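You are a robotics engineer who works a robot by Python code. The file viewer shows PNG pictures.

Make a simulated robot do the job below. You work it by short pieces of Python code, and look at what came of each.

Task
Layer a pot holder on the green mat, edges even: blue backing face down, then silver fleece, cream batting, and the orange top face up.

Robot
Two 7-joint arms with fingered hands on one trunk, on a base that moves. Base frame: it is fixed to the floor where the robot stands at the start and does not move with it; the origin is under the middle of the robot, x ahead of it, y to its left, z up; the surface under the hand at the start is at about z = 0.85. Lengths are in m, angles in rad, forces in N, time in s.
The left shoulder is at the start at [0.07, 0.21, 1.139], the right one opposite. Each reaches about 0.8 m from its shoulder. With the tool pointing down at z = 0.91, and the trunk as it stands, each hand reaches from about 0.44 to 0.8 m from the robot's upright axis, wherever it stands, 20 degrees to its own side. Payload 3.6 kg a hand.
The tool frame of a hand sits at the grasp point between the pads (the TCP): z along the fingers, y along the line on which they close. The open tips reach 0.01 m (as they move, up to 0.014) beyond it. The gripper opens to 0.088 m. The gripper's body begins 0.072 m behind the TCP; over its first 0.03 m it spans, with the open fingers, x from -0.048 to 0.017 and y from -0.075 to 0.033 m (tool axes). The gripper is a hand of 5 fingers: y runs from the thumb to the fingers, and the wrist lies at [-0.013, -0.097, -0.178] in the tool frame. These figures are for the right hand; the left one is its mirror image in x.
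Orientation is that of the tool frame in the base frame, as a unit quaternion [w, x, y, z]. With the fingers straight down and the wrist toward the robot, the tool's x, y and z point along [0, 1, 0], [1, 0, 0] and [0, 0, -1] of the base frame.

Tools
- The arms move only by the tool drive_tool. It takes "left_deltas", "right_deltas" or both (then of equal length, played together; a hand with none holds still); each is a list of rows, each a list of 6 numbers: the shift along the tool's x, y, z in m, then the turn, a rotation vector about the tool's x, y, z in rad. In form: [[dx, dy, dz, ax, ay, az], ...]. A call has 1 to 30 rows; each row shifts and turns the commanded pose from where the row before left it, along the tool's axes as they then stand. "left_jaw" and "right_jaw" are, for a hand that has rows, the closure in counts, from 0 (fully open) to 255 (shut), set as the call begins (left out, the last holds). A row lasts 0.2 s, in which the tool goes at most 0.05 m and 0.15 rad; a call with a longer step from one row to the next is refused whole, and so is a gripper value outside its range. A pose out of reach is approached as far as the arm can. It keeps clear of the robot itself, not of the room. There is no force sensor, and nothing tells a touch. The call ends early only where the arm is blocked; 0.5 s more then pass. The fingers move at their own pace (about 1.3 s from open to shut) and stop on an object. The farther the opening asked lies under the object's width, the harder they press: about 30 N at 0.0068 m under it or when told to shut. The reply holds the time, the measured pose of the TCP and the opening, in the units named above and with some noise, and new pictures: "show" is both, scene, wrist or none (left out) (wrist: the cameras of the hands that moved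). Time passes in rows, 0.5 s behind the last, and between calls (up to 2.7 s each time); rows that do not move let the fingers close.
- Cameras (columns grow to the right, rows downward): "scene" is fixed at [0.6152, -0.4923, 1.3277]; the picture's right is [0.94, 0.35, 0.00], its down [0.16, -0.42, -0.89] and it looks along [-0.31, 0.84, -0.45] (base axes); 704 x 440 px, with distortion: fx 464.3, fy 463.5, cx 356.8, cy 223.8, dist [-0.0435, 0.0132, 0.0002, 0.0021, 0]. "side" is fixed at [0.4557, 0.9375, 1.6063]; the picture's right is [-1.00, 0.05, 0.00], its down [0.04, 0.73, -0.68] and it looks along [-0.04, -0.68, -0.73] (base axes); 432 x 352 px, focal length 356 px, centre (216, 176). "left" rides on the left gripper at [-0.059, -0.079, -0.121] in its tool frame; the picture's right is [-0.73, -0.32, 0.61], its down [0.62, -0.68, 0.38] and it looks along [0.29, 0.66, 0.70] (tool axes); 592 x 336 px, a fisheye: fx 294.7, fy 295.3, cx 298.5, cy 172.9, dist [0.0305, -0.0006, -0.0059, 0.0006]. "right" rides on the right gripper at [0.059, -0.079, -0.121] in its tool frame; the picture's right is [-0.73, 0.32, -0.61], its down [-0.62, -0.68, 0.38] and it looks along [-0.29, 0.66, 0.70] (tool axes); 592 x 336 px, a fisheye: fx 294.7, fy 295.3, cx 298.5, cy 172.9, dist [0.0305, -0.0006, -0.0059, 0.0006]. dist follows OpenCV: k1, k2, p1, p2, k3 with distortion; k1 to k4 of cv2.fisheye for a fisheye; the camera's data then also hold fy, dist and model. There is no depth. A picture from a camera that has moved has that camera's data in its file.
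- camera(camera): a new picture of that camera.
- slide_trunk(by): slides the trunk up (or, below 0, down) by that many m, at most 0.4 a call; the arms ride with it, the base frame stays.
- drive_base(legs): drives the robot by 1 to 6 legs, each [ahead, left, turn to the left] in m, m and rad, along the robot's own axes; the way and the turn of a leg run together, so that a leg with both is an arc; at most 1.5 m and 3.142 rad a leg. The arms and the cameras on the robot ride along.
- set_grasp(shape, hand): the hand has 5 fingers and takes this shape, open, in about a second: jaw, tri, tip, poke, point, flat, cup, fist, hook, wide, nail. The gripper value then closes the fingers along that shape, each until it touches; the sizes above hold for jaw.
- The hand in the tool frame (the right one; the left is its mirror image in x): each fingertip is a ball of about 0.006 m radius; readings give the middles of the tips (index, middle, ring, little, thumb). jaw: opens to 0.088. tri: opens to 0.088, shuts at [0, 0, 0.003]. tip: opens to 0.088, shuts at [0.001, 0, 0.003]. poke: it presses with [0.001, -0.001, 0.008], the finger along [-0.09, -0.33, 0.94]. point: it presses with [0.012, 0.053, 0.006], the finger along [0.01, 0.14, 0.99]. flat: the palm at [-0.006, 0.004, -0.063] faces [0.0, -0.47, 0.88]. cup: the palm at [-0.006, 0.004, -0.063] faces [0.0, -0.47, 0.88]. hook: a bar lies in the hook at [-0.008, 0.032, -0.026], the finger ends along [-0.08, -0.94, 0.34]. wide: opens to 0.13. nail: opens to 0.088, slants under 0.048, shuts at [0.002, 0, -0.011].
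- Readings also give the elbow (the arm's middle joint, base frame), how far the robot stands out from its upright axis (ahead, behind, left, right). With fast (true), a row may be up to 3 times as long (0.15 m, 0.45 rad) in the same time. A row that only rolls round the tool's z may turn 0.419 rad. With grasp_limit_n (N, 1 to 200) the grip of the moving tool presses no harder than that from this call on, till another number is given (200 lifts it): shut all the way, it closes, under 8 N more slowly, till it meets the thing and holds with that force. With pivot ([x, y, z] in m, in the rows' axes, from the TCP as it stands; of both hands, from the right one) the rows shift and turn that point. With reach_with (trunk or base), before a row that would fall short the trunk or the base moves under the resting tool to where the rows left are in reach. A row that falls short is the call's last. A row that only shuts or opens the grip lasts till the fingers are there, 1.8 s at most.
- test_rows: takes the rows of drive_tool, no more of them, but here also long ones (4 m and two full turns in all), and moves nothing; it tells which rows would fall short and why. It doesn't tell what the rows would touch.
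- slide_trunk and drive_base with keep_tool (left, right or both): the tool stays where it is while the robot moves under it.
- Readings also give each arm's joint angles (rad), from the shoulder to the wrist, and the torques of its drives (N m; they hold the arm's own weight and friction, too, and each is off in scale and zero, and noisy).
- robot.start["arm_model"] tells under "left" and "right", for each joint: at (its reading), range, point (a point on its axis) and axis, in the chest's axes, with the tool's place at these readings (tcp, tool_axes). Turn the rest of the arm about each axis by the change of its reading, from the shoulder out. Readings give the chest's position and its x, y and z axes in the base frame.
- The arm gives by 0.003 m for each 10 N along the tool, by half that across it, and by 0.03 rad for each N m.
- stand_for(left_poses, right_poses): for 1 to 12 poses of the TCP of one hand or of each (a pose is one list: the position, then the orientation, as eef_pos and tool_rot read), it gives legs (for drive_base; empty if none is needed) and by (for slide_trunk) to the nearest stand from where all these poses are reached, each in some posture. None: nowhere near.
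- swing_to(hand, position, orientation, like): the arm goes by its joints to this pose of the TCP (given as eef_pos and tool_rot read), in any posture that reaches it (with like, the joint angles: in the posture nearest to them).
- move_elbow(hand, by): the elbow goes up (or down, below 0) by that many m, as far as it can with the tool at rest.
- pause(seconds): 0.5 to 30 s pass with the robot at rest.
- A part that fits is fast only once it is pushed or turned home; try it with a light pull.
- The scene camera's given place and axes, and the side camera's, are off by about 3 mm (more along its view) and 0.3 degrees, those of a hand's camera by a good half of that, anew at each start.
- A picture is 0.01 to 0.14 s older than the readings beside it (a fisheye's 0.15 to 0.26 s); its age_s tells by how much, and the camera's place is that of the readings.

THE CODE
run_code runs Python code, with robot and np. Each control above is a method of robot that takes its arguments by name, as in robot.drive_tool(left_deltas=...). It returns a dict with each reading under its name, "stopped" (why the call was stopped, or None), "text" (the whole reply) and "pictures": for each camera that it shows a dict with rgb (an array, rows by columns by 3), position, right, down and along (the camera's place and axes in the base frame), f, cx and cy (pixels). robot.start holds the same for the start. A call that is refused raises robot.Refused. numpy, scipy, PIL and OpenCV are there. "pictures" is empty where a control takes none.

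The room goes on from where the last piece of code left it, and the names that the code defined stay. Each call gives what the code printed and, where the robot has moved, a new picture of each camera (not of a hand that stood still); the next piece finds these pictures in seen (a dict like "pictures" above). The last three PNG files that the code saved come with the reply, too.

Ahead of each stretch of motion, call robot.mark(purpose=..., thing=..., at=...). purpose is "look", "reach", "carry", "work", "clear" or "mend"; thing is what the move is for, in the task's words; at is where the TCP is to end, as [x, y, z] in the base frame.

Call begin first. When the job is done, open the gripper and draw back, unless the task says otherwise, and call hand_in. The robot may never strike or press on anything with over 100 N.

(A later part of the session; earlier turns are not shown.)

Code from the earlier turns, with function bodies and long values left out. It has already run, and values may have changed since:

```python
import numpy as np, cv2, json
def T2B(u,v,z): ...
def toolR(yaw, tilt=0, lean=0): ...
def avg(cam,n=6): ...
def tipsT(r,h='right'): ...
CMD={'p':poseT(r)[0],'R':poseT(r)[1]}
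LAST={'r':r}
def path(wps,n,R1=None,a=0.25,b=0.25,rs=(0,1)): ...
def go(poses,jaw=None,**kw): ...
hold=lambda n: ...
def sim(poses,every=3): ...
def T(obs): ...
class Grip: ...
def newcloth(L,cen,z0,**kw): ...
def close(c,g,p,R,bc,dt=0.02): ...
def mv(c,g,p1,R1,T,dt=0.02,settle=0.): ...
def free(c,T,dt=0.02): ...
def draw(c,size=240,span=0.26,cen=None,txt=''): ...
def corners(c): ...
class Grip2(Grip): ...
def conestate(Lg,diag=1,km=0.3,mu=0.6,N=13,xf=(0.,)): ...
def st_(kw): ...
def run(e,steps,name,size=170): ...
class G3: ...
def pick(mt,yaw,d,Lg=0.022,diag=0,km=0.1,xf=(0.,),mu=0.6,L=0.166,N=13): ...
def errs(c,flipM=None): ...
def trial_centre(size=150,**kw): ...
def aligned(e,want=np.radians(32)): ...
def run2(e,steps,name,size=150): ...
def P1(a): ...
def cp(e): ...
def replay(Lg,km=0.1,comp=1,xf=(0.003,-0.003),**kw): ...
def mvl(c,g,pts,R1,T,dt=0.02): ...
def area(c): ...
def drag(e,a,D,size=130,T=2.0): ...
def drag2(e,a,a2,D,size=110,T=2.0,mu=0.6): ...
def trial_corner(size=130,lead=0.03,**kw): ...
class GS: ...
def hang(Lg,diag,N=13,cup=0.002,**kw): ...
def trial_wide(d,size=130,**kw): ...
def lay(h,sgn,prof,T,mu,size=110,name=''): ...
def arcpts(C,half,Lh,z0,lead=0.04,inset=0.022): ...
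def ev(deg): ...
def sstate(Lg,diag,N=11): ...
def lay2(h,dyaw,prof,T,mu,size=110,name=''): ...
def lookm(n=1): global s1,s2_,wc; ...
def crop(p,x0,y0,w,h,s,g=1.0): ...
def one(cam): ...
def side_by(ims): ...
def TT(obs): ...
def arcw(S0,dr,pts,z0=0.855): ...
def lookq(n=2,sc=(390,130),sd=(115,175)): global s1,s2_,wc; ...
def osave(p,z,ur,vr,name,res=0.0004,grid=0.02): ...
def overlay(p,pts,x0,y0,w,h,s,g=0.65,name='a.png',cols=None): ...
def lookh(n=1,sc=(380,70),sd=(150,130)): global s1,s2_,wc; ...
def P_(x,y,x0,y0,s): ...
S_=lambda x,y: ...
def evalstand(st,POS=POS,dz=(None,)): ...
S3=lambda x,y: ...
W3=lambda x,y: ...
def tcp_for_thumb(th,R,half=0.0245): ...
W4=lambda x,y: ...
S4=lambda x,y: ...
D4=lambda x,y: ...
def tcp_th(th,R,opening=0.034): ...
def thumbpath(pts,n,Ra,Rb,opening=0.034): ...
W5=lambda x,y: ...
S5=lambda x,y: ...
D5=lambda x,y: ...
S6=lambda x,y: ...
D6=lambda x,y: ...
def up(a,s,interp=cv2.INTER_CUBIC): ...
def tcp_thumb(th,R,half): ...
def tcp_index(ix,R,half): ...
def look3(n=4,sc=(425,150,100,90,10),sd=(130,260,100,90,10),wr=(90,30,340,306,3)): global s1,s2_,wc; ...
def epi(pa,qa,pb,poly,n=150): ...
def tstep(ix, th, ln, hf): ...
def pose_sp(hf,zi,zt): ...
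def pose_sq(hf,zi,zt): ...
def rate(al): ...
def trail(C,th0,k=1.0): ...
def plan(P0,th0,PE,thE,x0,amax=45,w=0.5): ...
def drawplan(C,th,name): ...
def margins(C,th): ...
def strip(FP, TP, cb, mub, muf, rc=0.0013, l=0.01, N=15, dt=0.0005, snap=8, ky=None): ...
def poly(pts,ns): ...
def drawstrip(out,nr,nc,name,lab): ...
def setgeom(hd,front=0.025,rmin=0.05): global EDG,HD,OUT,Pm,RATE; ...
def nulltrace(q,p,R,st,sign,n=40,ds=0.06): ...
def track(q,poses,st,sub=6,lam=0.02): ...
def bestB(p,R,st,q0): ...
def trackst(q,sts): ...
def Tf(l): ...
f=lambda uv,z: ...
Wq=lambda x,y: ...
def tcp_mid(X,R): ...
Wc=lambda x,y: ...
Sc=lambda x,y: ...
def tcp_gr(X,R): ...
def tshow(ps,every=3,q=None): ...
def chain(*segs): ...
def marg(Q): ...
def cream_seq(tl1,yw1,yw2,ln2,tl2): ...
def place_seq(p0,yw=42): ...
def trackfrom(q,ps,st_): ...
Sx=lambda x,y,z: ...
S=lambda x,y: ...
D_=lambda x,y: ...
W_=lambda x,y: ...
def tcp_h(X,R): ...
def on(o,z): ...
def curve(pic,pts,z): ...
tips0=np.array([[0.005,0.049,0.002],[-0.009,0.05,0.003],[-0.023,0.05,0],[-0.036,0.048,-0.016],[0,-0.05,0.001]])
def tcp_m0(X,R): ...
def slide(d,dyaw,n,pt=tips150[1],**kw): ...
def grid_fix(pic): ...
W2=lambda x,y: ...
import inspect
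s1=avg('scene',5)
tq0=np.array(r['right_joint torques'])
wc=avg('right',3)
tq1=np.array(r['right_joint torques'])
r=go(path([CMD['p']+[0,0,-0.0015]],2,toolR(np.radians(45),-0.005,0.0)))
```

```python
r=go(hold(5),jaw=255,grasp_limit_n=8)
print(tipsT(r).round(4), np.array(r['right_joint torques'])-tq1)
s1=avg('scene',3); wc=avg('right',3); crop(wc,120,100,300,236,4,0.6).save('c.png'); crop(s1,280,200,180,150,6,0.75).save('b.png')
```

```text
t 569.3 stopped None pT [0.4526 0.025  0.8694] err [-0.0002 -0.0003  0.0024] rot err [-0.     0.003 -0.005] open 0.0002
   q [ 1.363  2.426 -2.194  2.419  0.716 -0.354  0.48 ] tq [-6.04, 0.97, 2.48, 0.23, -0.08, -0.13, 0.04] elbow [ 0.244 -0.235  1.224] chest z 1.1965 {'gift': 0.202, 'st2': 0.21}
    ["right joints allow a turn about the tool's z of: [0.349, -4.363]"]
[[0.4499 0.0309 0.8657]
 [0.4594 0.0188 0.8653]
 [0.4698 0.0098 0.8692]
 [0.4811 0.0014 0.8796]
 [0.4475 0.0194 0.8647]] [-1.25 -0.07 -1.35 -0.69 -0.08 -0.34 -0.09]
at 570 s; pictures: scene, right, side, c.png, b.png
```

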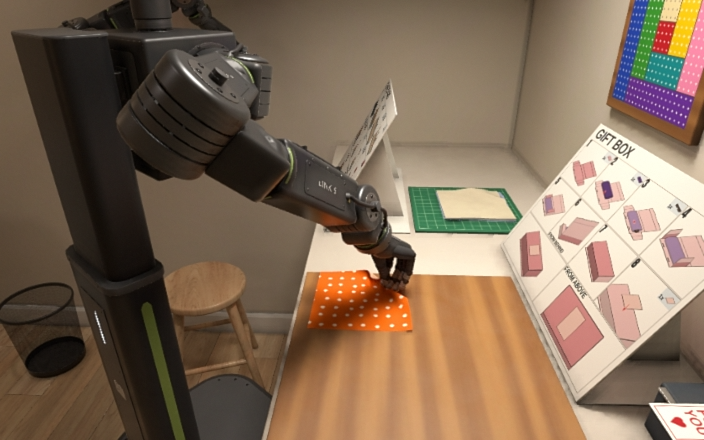

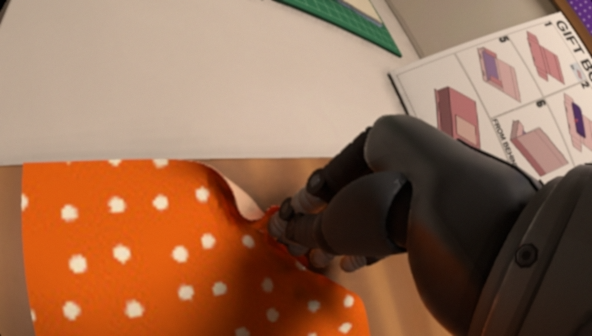

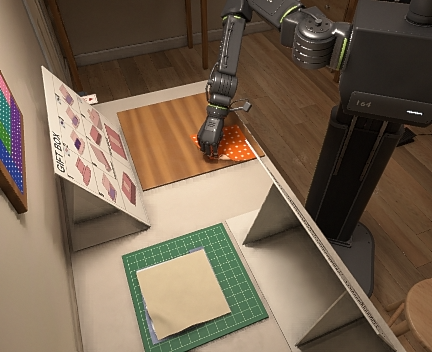

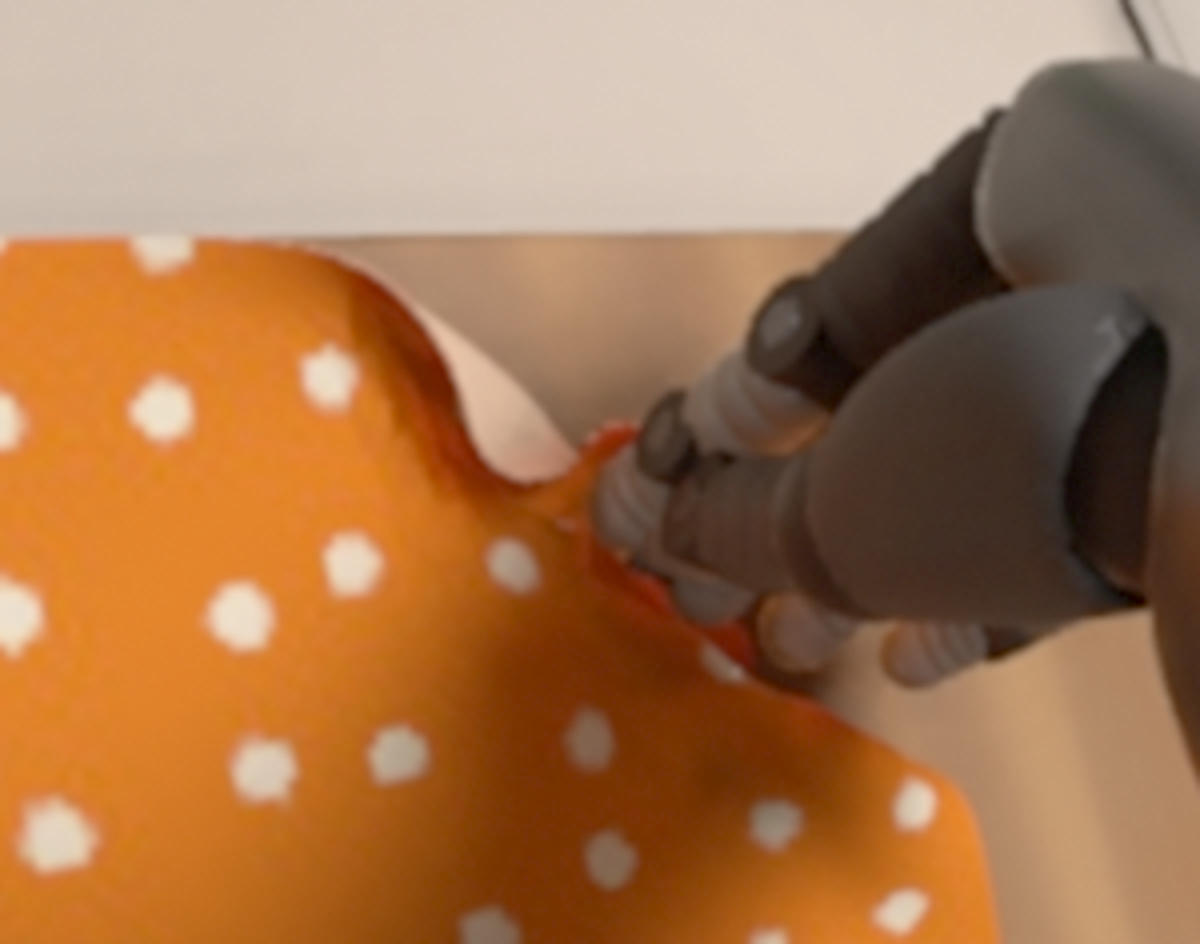

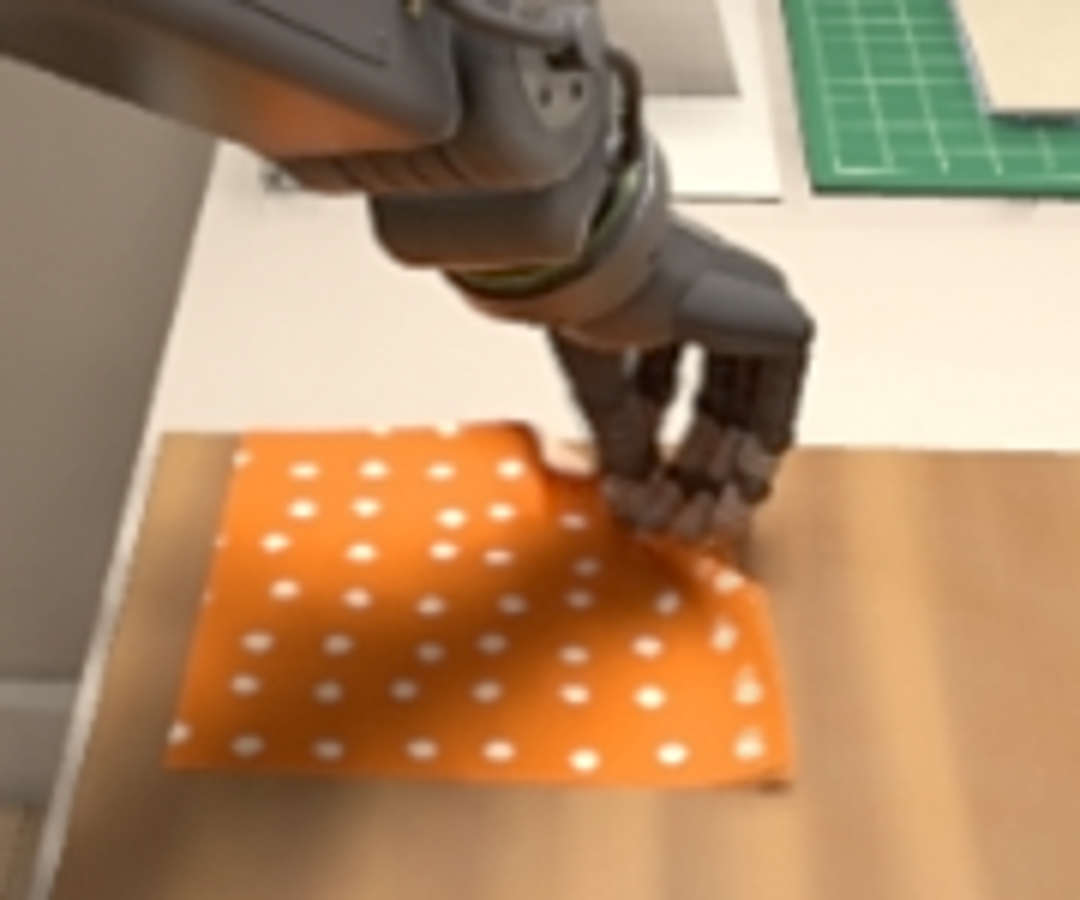

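```python
robot.mark(purpose='carry',thing='orange top',at=T2B(0.714,0.430,0.875).round(3).tolist())
r=go(path([(0.457,0.0295,0.880),(0.485,0.057,0.886)],8,toolR(np.radians(45),0.0,0.0),a=0.35,b=0.35))
s1=avg('scene',3); s2_=avg('side',3); wc=avg('right',3); crop(wc,0,60,420,276,3,0.6).save('c.png'); crop(s1,280,200,180,150,6,0.75).save('b.png'); crop(s2_,170,100,110,100,9,0.7).save('a.png')
```

```text
t 572.2 stopped None pT [0.4851 0.0573 0.8854] err [ 0.0001  0.0003 -0.0006] rot err [-0.005  0.005 -0.003] open 0.0002
   q [ 1.395  2.314 -2.084  2.417  0.763 -0.461  0.562] tq [-2.86, 1.94, 4.71, 0.88, -0.12, 0.31, 0.08] elbow [ 0.282 -0.227  1.216] chest z 1.196 {'gift': 0.175, 'st2': 0.179}
    ["right joints allow a turn about the tool's z of: [0.349, -0.175]"]
at 577 s; pictures: scene, right, side, c.png, b.png, a.png
```

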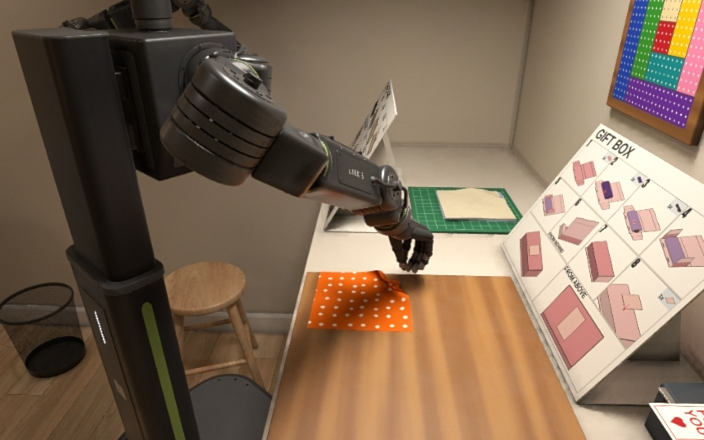

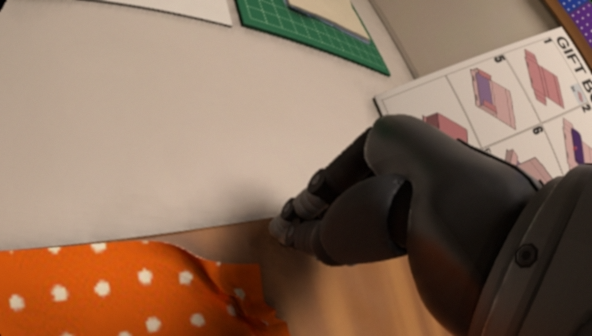

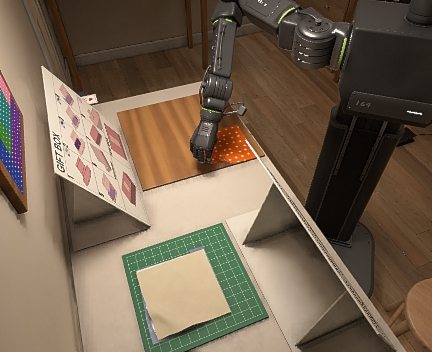

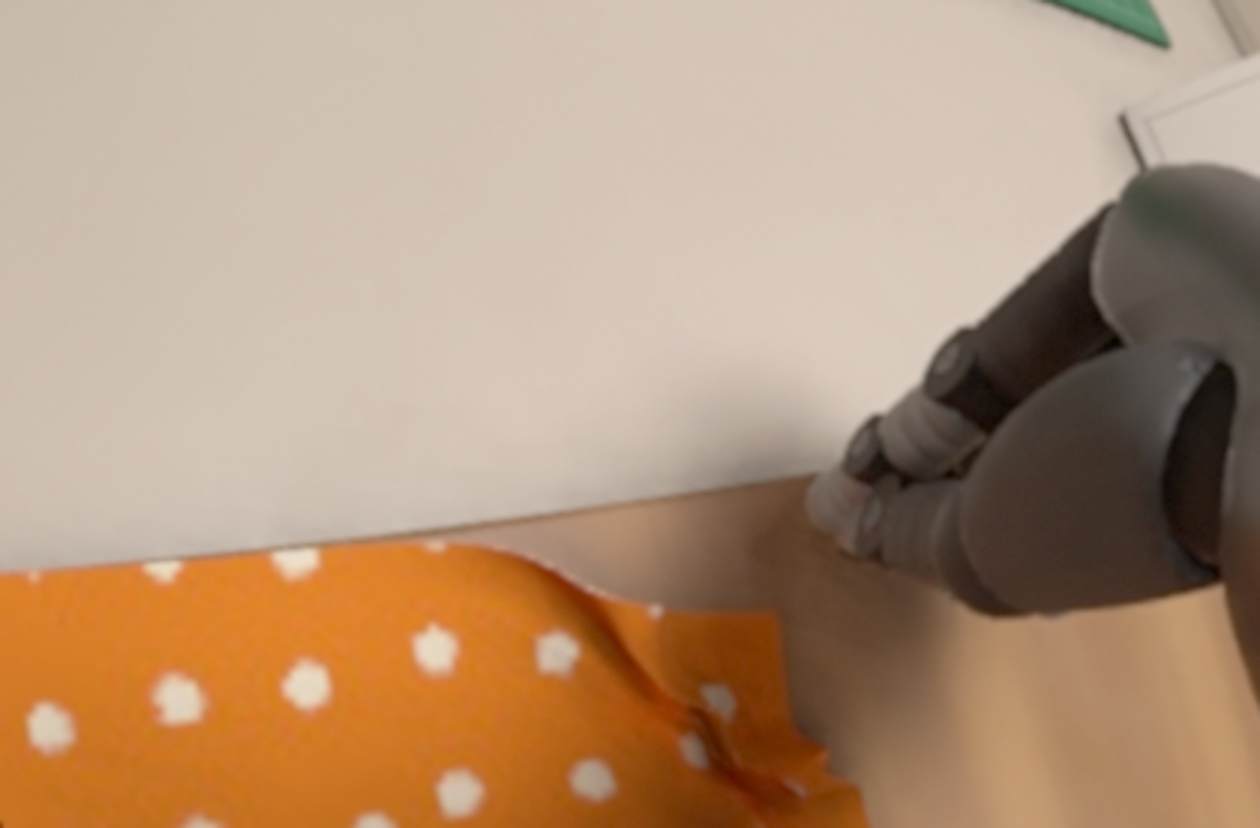

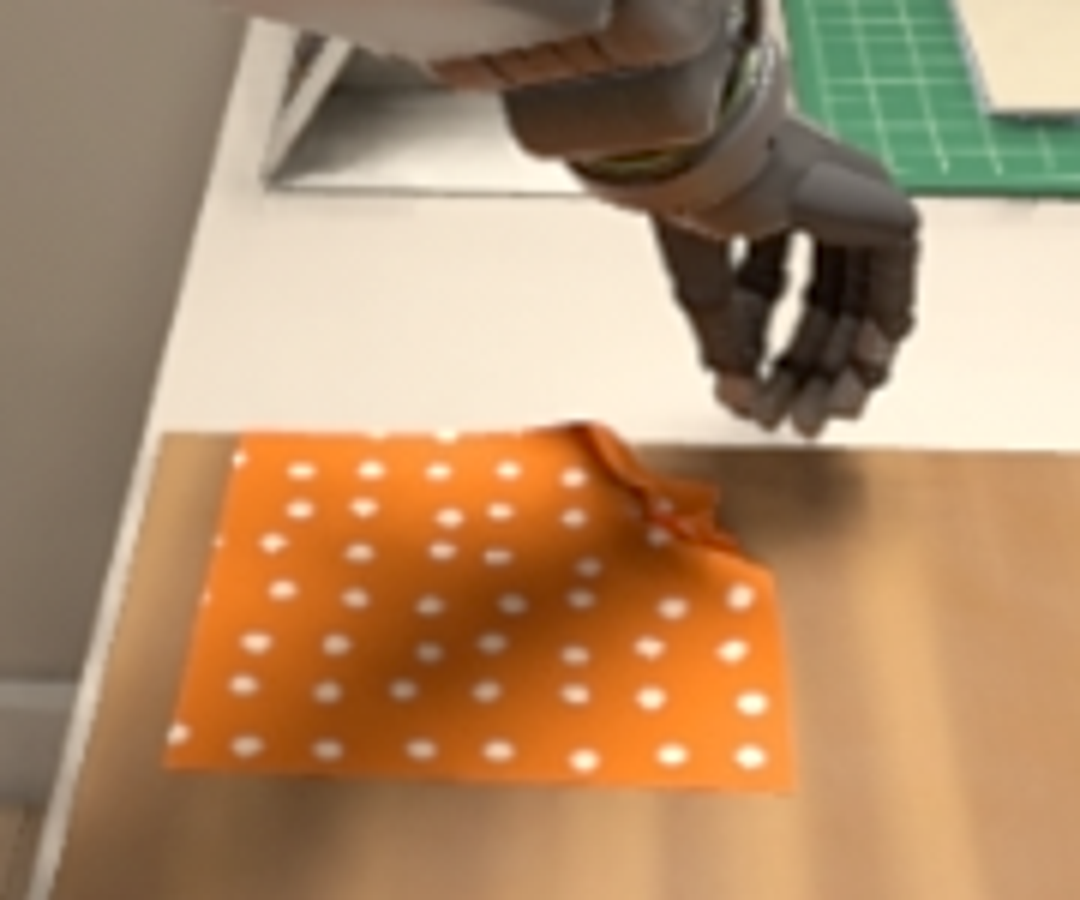

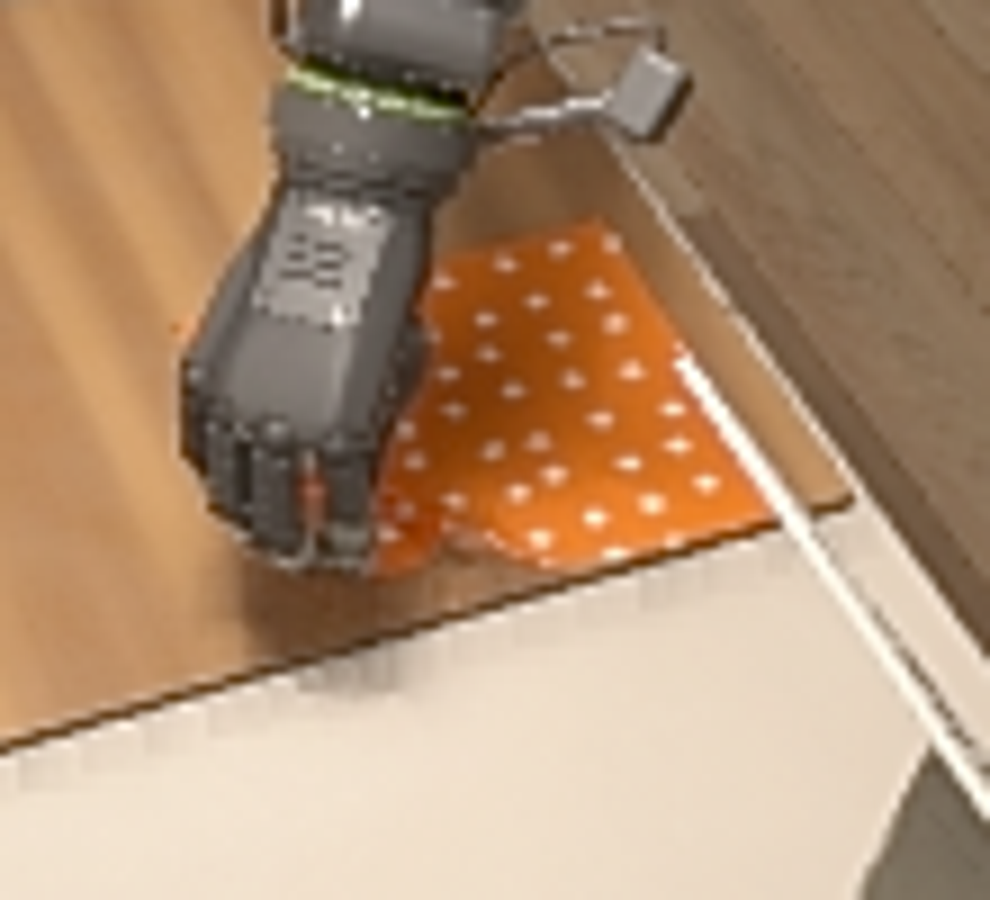

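```python
s1=avg('scene',12); s2_=avg('side',10); wc=avg('right',6)
crop(wc,130,210,190,126,7,0.5).save('c.png'); crop(s1,360,258,64,54,17,0.7).save('b.png')
osave(wc,0.859,(0.38,0.52),(-0.03,0.09),'a.png',res=0.00015,grid=0.01)
```

```text
at 595 s; pictures: c.png, b.png, a.png
```

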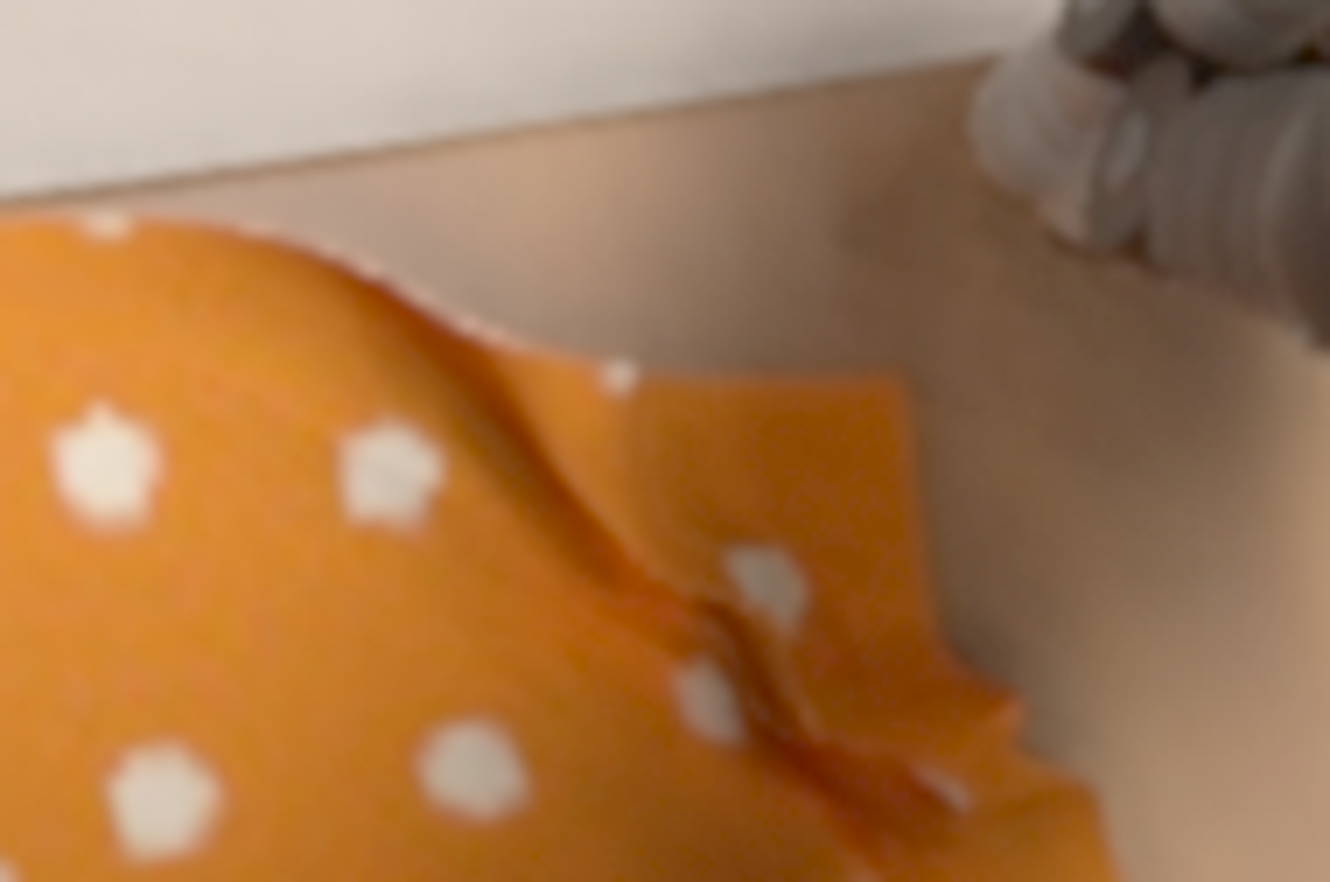

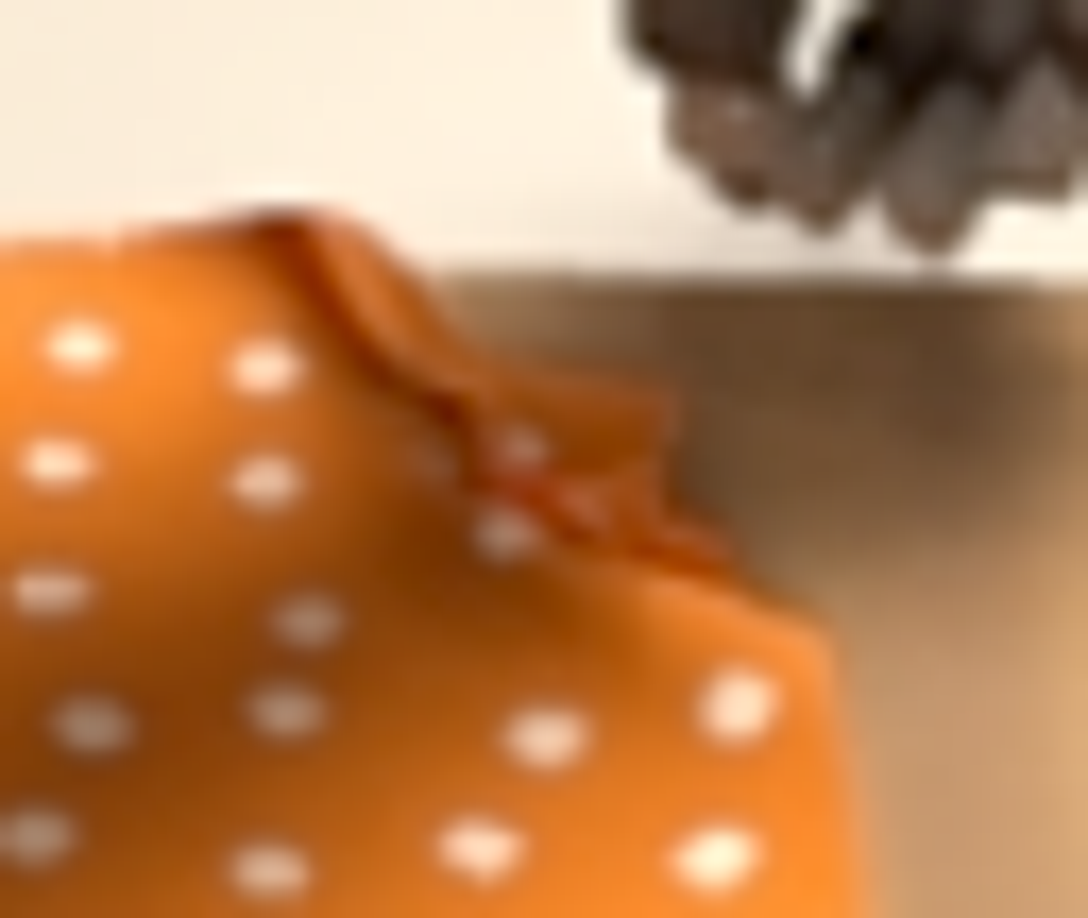

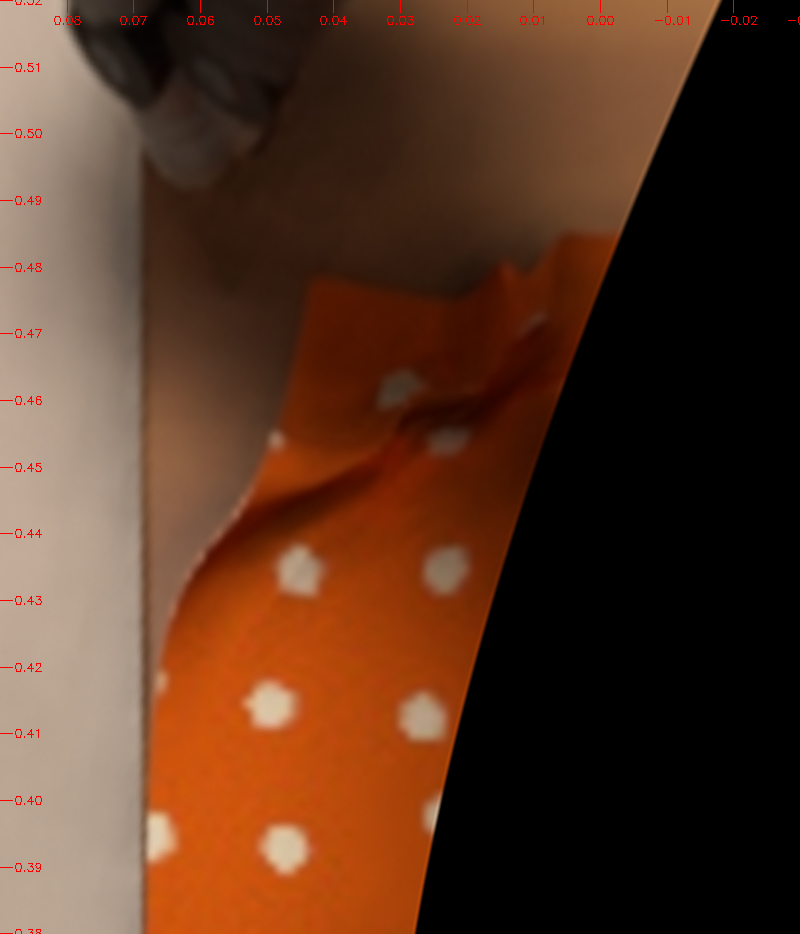

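```python
Wc=lambda x,y:(wc,P_(x,y,130,210,7)); Sc=lambda x,y:(s1,P_(x,y,360,258,17))
for n_,a_,b_ in [('dot flat1',(478,770),(265,485)),('dot flat2',(390,472),(268,368)),('dot tipside',(765,585),(517,445)),('dot bodyside',(708,700),(435,462)),('dot right',(945,790),(585,510)),('tip',(905,378),(672,398)),('crest left',(375,268),(325,210)),('crest left2',(430,305),(345,215)),('crest mid',(690,605),(455,405)),('crest mid2',(810,745),(510,487)),('far peak',(1020,705),(715,540)),('far peak2',(1090,785),(825,630))]:
    print(n_,Tf([Wc(*a_),Sc(*b_)]))
print(tips0)
```

```text
dot flat1 [0.4348 0.0233 0.8605]
dot flat2 [0.4348 0.0454 0.8603]
dot tipside [0.461  0.0305 0.861 ]
dot bodyside [0.4524 0.0237 0.8634]
dot right [0.4676 0.0116 0.8661]
tip [0.4785 0.0431 0.8593]
crest left [0.4376 0.0595 0.8699]
crest left2 [0.44   0.0561 0.8715]
crest mid [0.4536 0.0311 0.865 ]
crest mid2 [0.4596 0.0182 0.8639]
far peak [0.4808 0.0148 0.8601]
far peak2 [0.4903 0.0051 0.8547]
[[ 0.005  0.049  0.002]
 [-0.009  0.05   0.003]
 [-0.023  0.05   0.   ]
 [-0.036  0.048 -0.016]
 [ 0.    -0.05   0.001]]
at 595 s; pictures: none, as the robot has not moved
```

```python
robot.mark(purpose='mend',thing='orange top, pinch again after a miss',at=T2B(0.447,0.030,0.868).round(3).tolist())
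R40=toolR(np.radians(41),0.0,0.0)
ps=path([(0.462,0.041,0.887),(0.448,0.0305,0.881),(0.4465,0.030,0.8678)],10,R40,a=0.3,b=0.5,rs=(0,0.7))
Q=tshow(ps,5)
r=go(ps,jaw=188)
print(tipsT(r).round(4), np.array(r['right_joint torques'])-tq1)
s1=avg('scene',4); wc=avg('right',3); crop(wc,170,130,220,170,5.5,0.5).save('c.png'); crop(s1,355,250,70,60,15,0.7).save('b.png')
```

```text
[0.456 0.037 0.886] [ 1.4   2.45 -2.15  2.48  0.69 -0.45  0.56] m0.03 g0.203 s0.197
[0.446 0.03  0.868] [ 1.45  2.49 -2.25  2.46  0.62 -0.44  0.56] m0.05 g0.209 s0.203
[0.446 0.03  0.868] [ 1.45  2.49 -2.25  2.46  0.62 -0.44  0.56] m0.05 g0.209 s0.203
t 598.6 stopped None pT [0.4476 0.0309 0.8675] err [ 0.0011  0.0009 -0.0003] rot err [-0.008  0.    -0.005] open 0.0226
   q [ 1.361  2.429 -2.231  2.464  0.461 -0.394  0.759] tq [-5.89, 1.02, 3.8, 1.07, -0.07, 0.15, 0.08] elbow [ 0.244 -0.232  1.222] chest z 1.1959 {'gift': 0.209, 'st2': 0.203}
    ["right joints allow a turn about the tool's z of: [0.175, -4.363]"]
[[0.4577 0.0466 0.8646]
 [0.4675 0.0357 0.8644]
 [0.4767 0.0261 0.8677]
 [0.4853 0.0177 0.8774]
 [0.4332 0.018  0.8643]] [-1.1  -0.02 -0.03  0.15 -0.07 -0.06 -0.05]
Traceback (most recent call last):
  File "code375", line 7, in <module>
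    s1=avg('scene',4); wc=avg('right',3); crop(wc,170,130,220,170,5.5,0.5).save('c.png'); crop(s1,355,250,70,60,15,0.7).save('b.png')
                                          ~~~~^^^^^^^^^^^^^^^^^^^^^^^^^^^^
  File "code72", line 6, in crop
    return Image.fromarray(c.astype(np.uint8)).resize((w*s,h*s),Image.BICUBIC)
           ~~~~~~~~~~~~~~~~~~~~~~~~~~~~~~~~~~~~~~~~~~^^^^^^^^^^^^^^^^^^^^^^^^^
TypeError: 'float' object cannot be interpreted as an integer
at 599 s; pictures: scene, right, side
```

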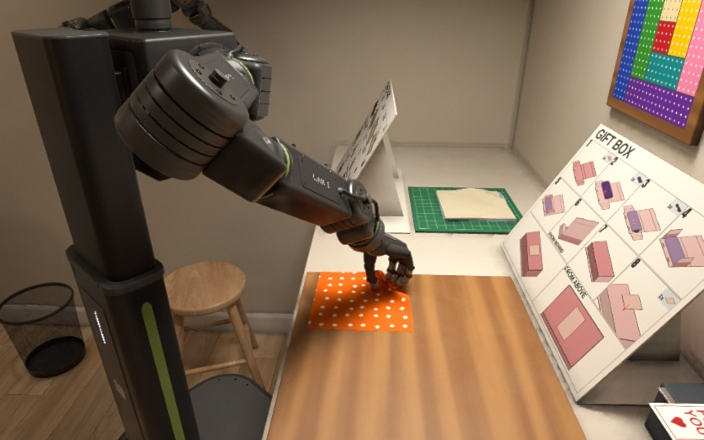

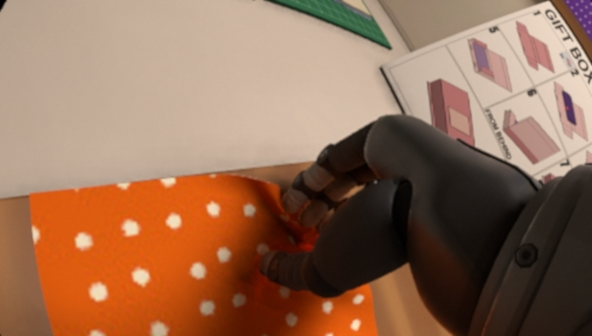

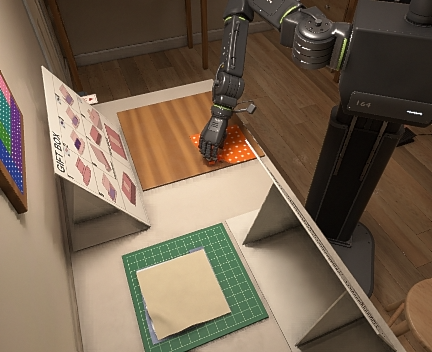

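```python
crop(wc,170,130,220,170,5,0.5).save('c.png'); crop(s1,355,250,70,60,15,0.7).save('b.png')
```

```text
at 599 s; pictures: c.png, b.png
```

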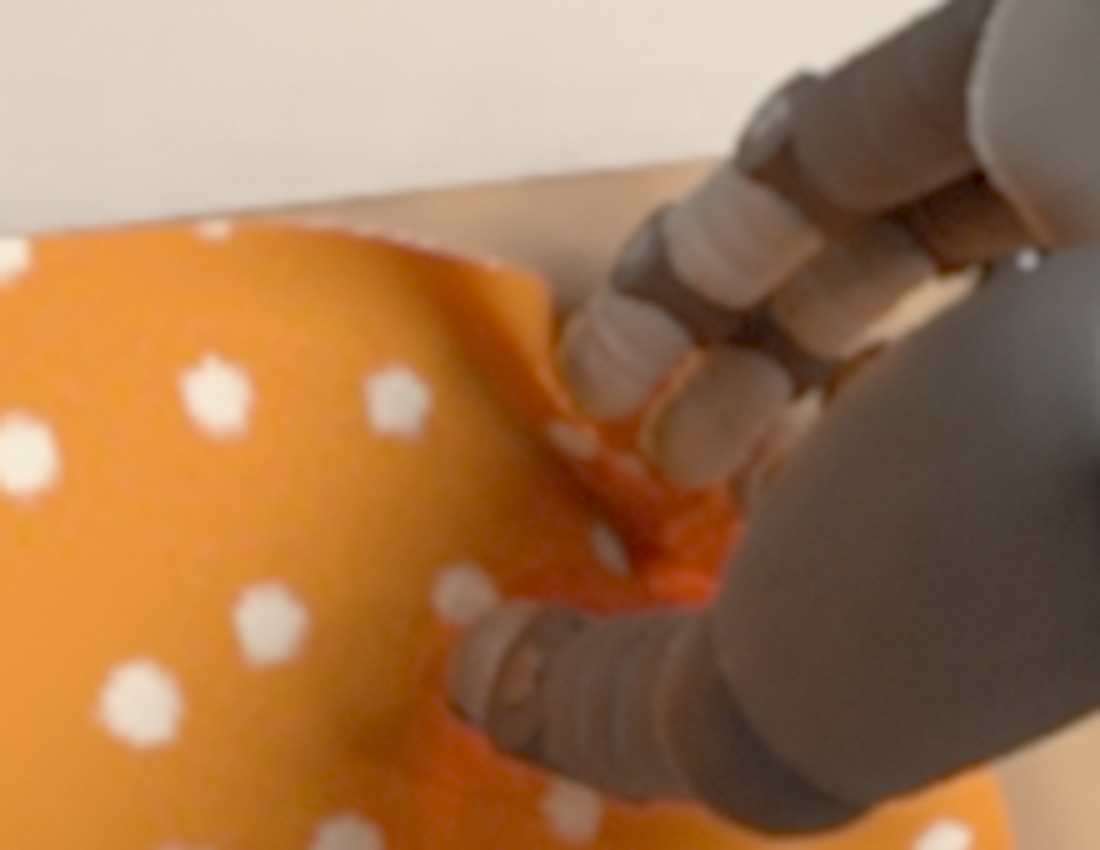

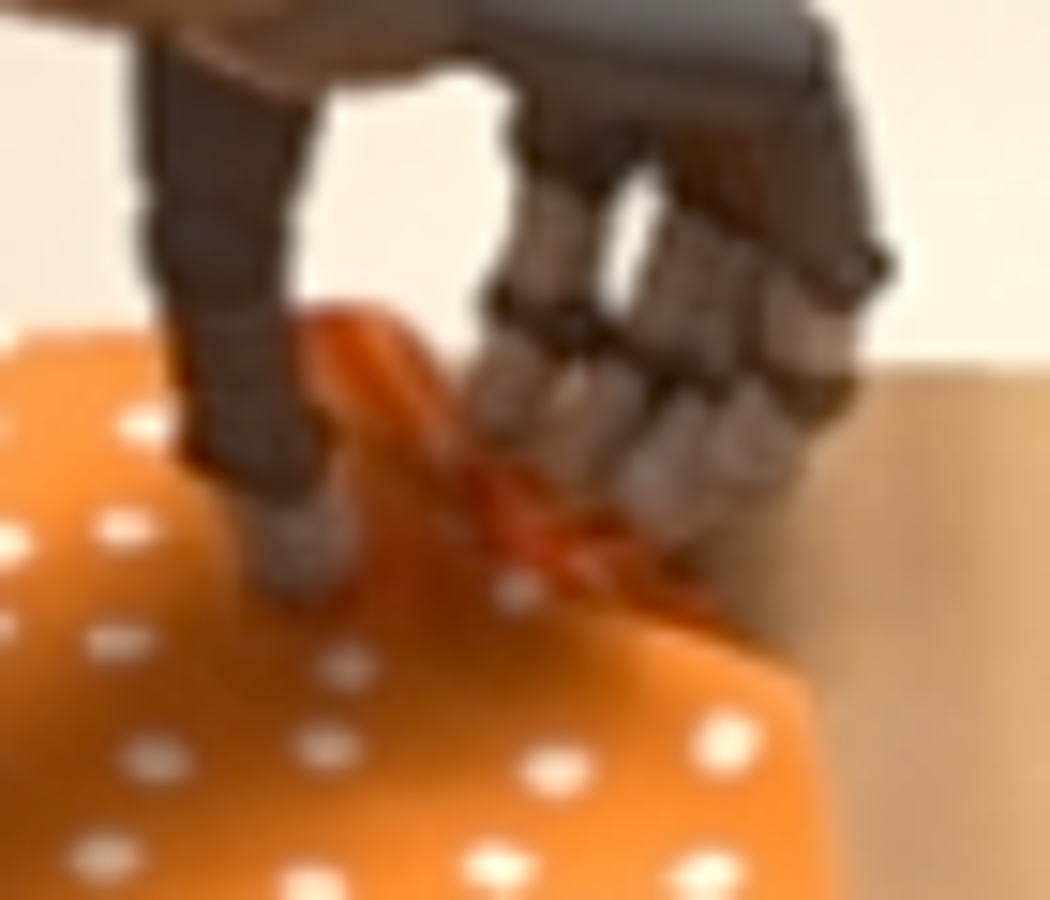

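```python
r=go(path([CMD['p']+[0,0,-0.0006]],2),jaw=224)
print(tipsT(r).round(4), np.array(r['right_joint torques'])-tq1)
s1=avg('scene',4); wc=avg('right',3); crop(wc,170,130,220,170,5,0.5).save('c.png'); crop(s1,355,250,70,60,15,0.7).save('b.png')
```

```text
t 599.6 stopped None pT [0.4464 0.0304 0.8681] err [-0.0001  0.0004  0.0009] rot err [-0.008  0.    -0.005] open 0.0107
   q [ 1.367  2.429 -2.234  2.463  0.457 -0.393  0.759] tq [-4.94, 1.87, 3.94, 1.19, -0.1, 0.23, 0.07] elbow [ 0.245 -0.229  1.222] chest z 1.1959 {'gift': 0.208, 'st2': 0.203}
    ["right joints allow a turn about the tool's z of: [0.175, -4.363]"]
[[0.449  0.039  0.8663]
 [0.4594 0.0307 0.8666]
 [0.4666 0.0178 0.8677]
 [0.4767 0.0092 0.8781]
 [0.4428 0.0279 0.8678]] [-0.15  0.83  0.11  0.27 -0.1   0.02 -0.06]
at 600 s; pictures: scene, right, side, c.png, b.png
```

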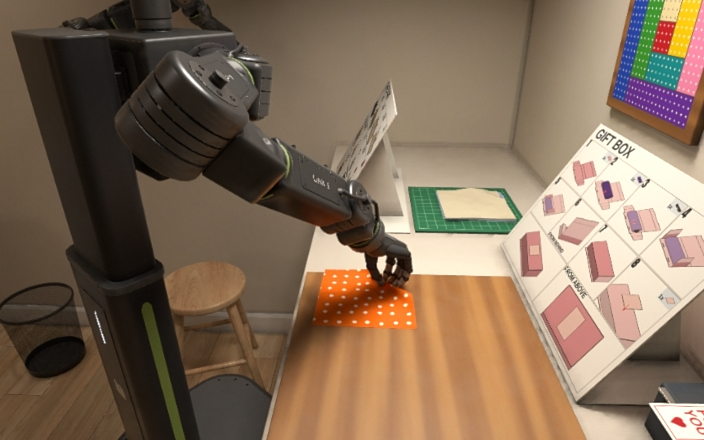

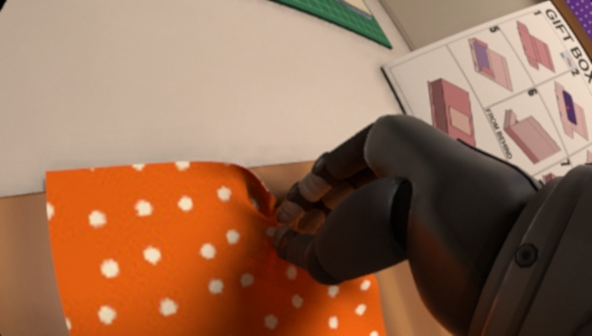

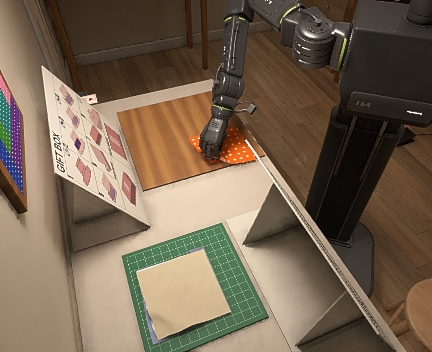

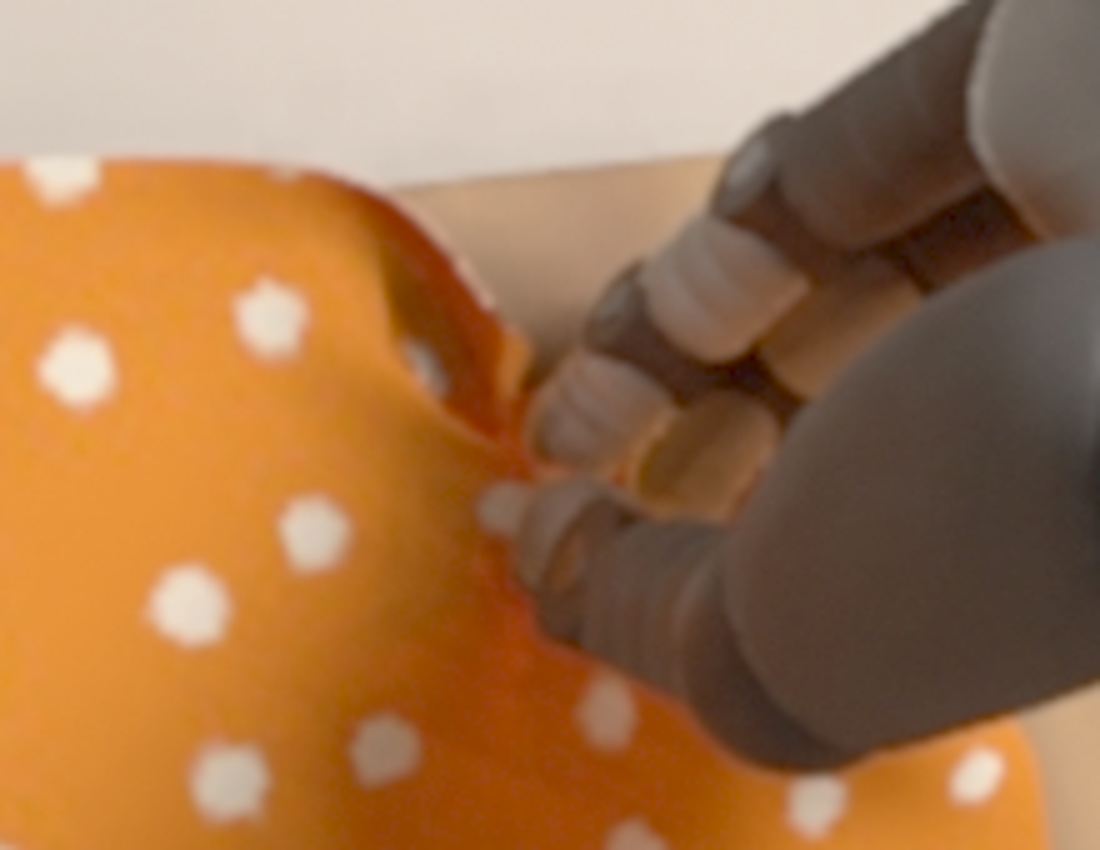

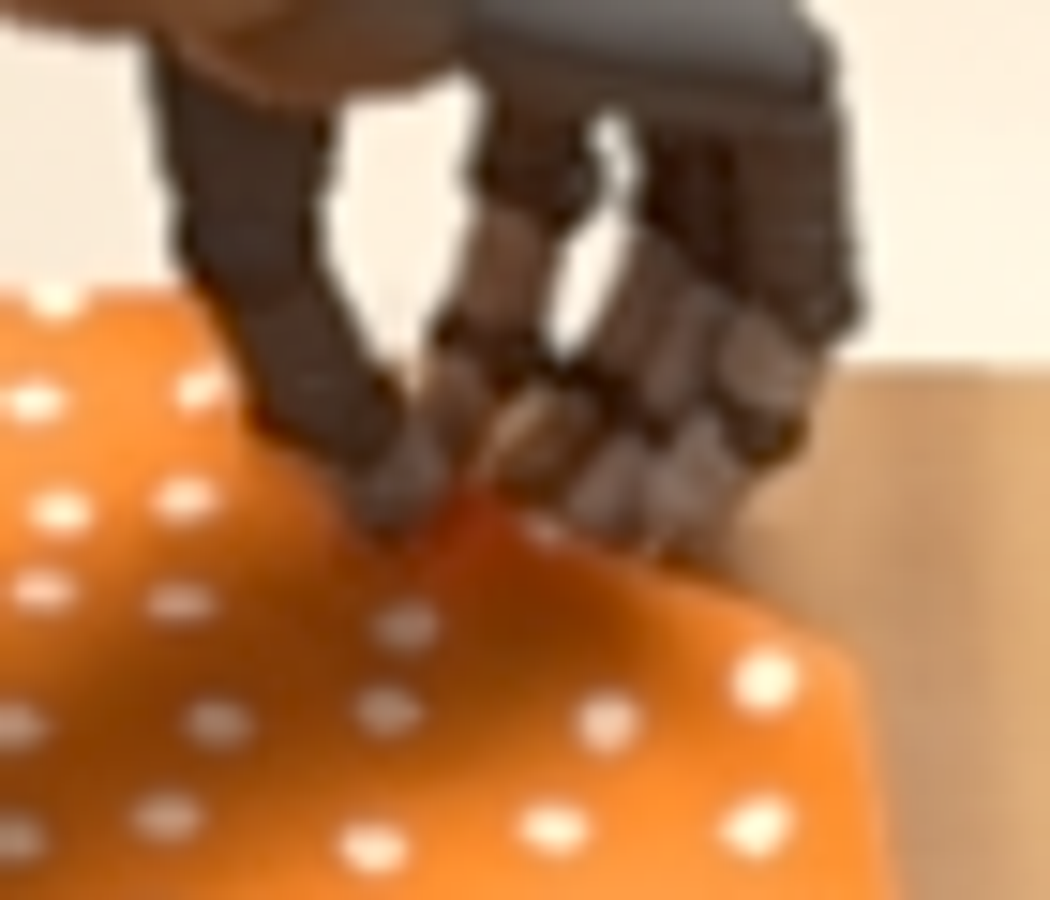

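```python
T_=[]
for i in range(4):
    rr=robot.camera(camera='right')
    if 'right_fingertips' in rr: T_.append(rr['right_fingertips'])
print(list(rr.keys())[:30])
if T_: print(np.mean(T_,0).round(4), np.std(T_,0).round(4), rr['right_opening'])
print(np.array(LAST['r']['right_fingertips']))
wc=avg('right',5); s2_=avg('side',8); crop(wc,230,170,110,100,10,0.45).save('c.png'); crop(s2_,185,130,60,50,16,0.6).save('b.png')
```

```text
['stopped', 'text', 'taken', 'pictures']
[[ 0.0048  0.0076  0.0019]
 [-0.0083  0.01    0.0016]
 [-0.0228  0.0069  0.0005]
 [-0.0359  0.0089 -0.0099]
 [ 0.0005 -0.0043  0.0003]]
at 600 s; pictures: c.png, b.png
```

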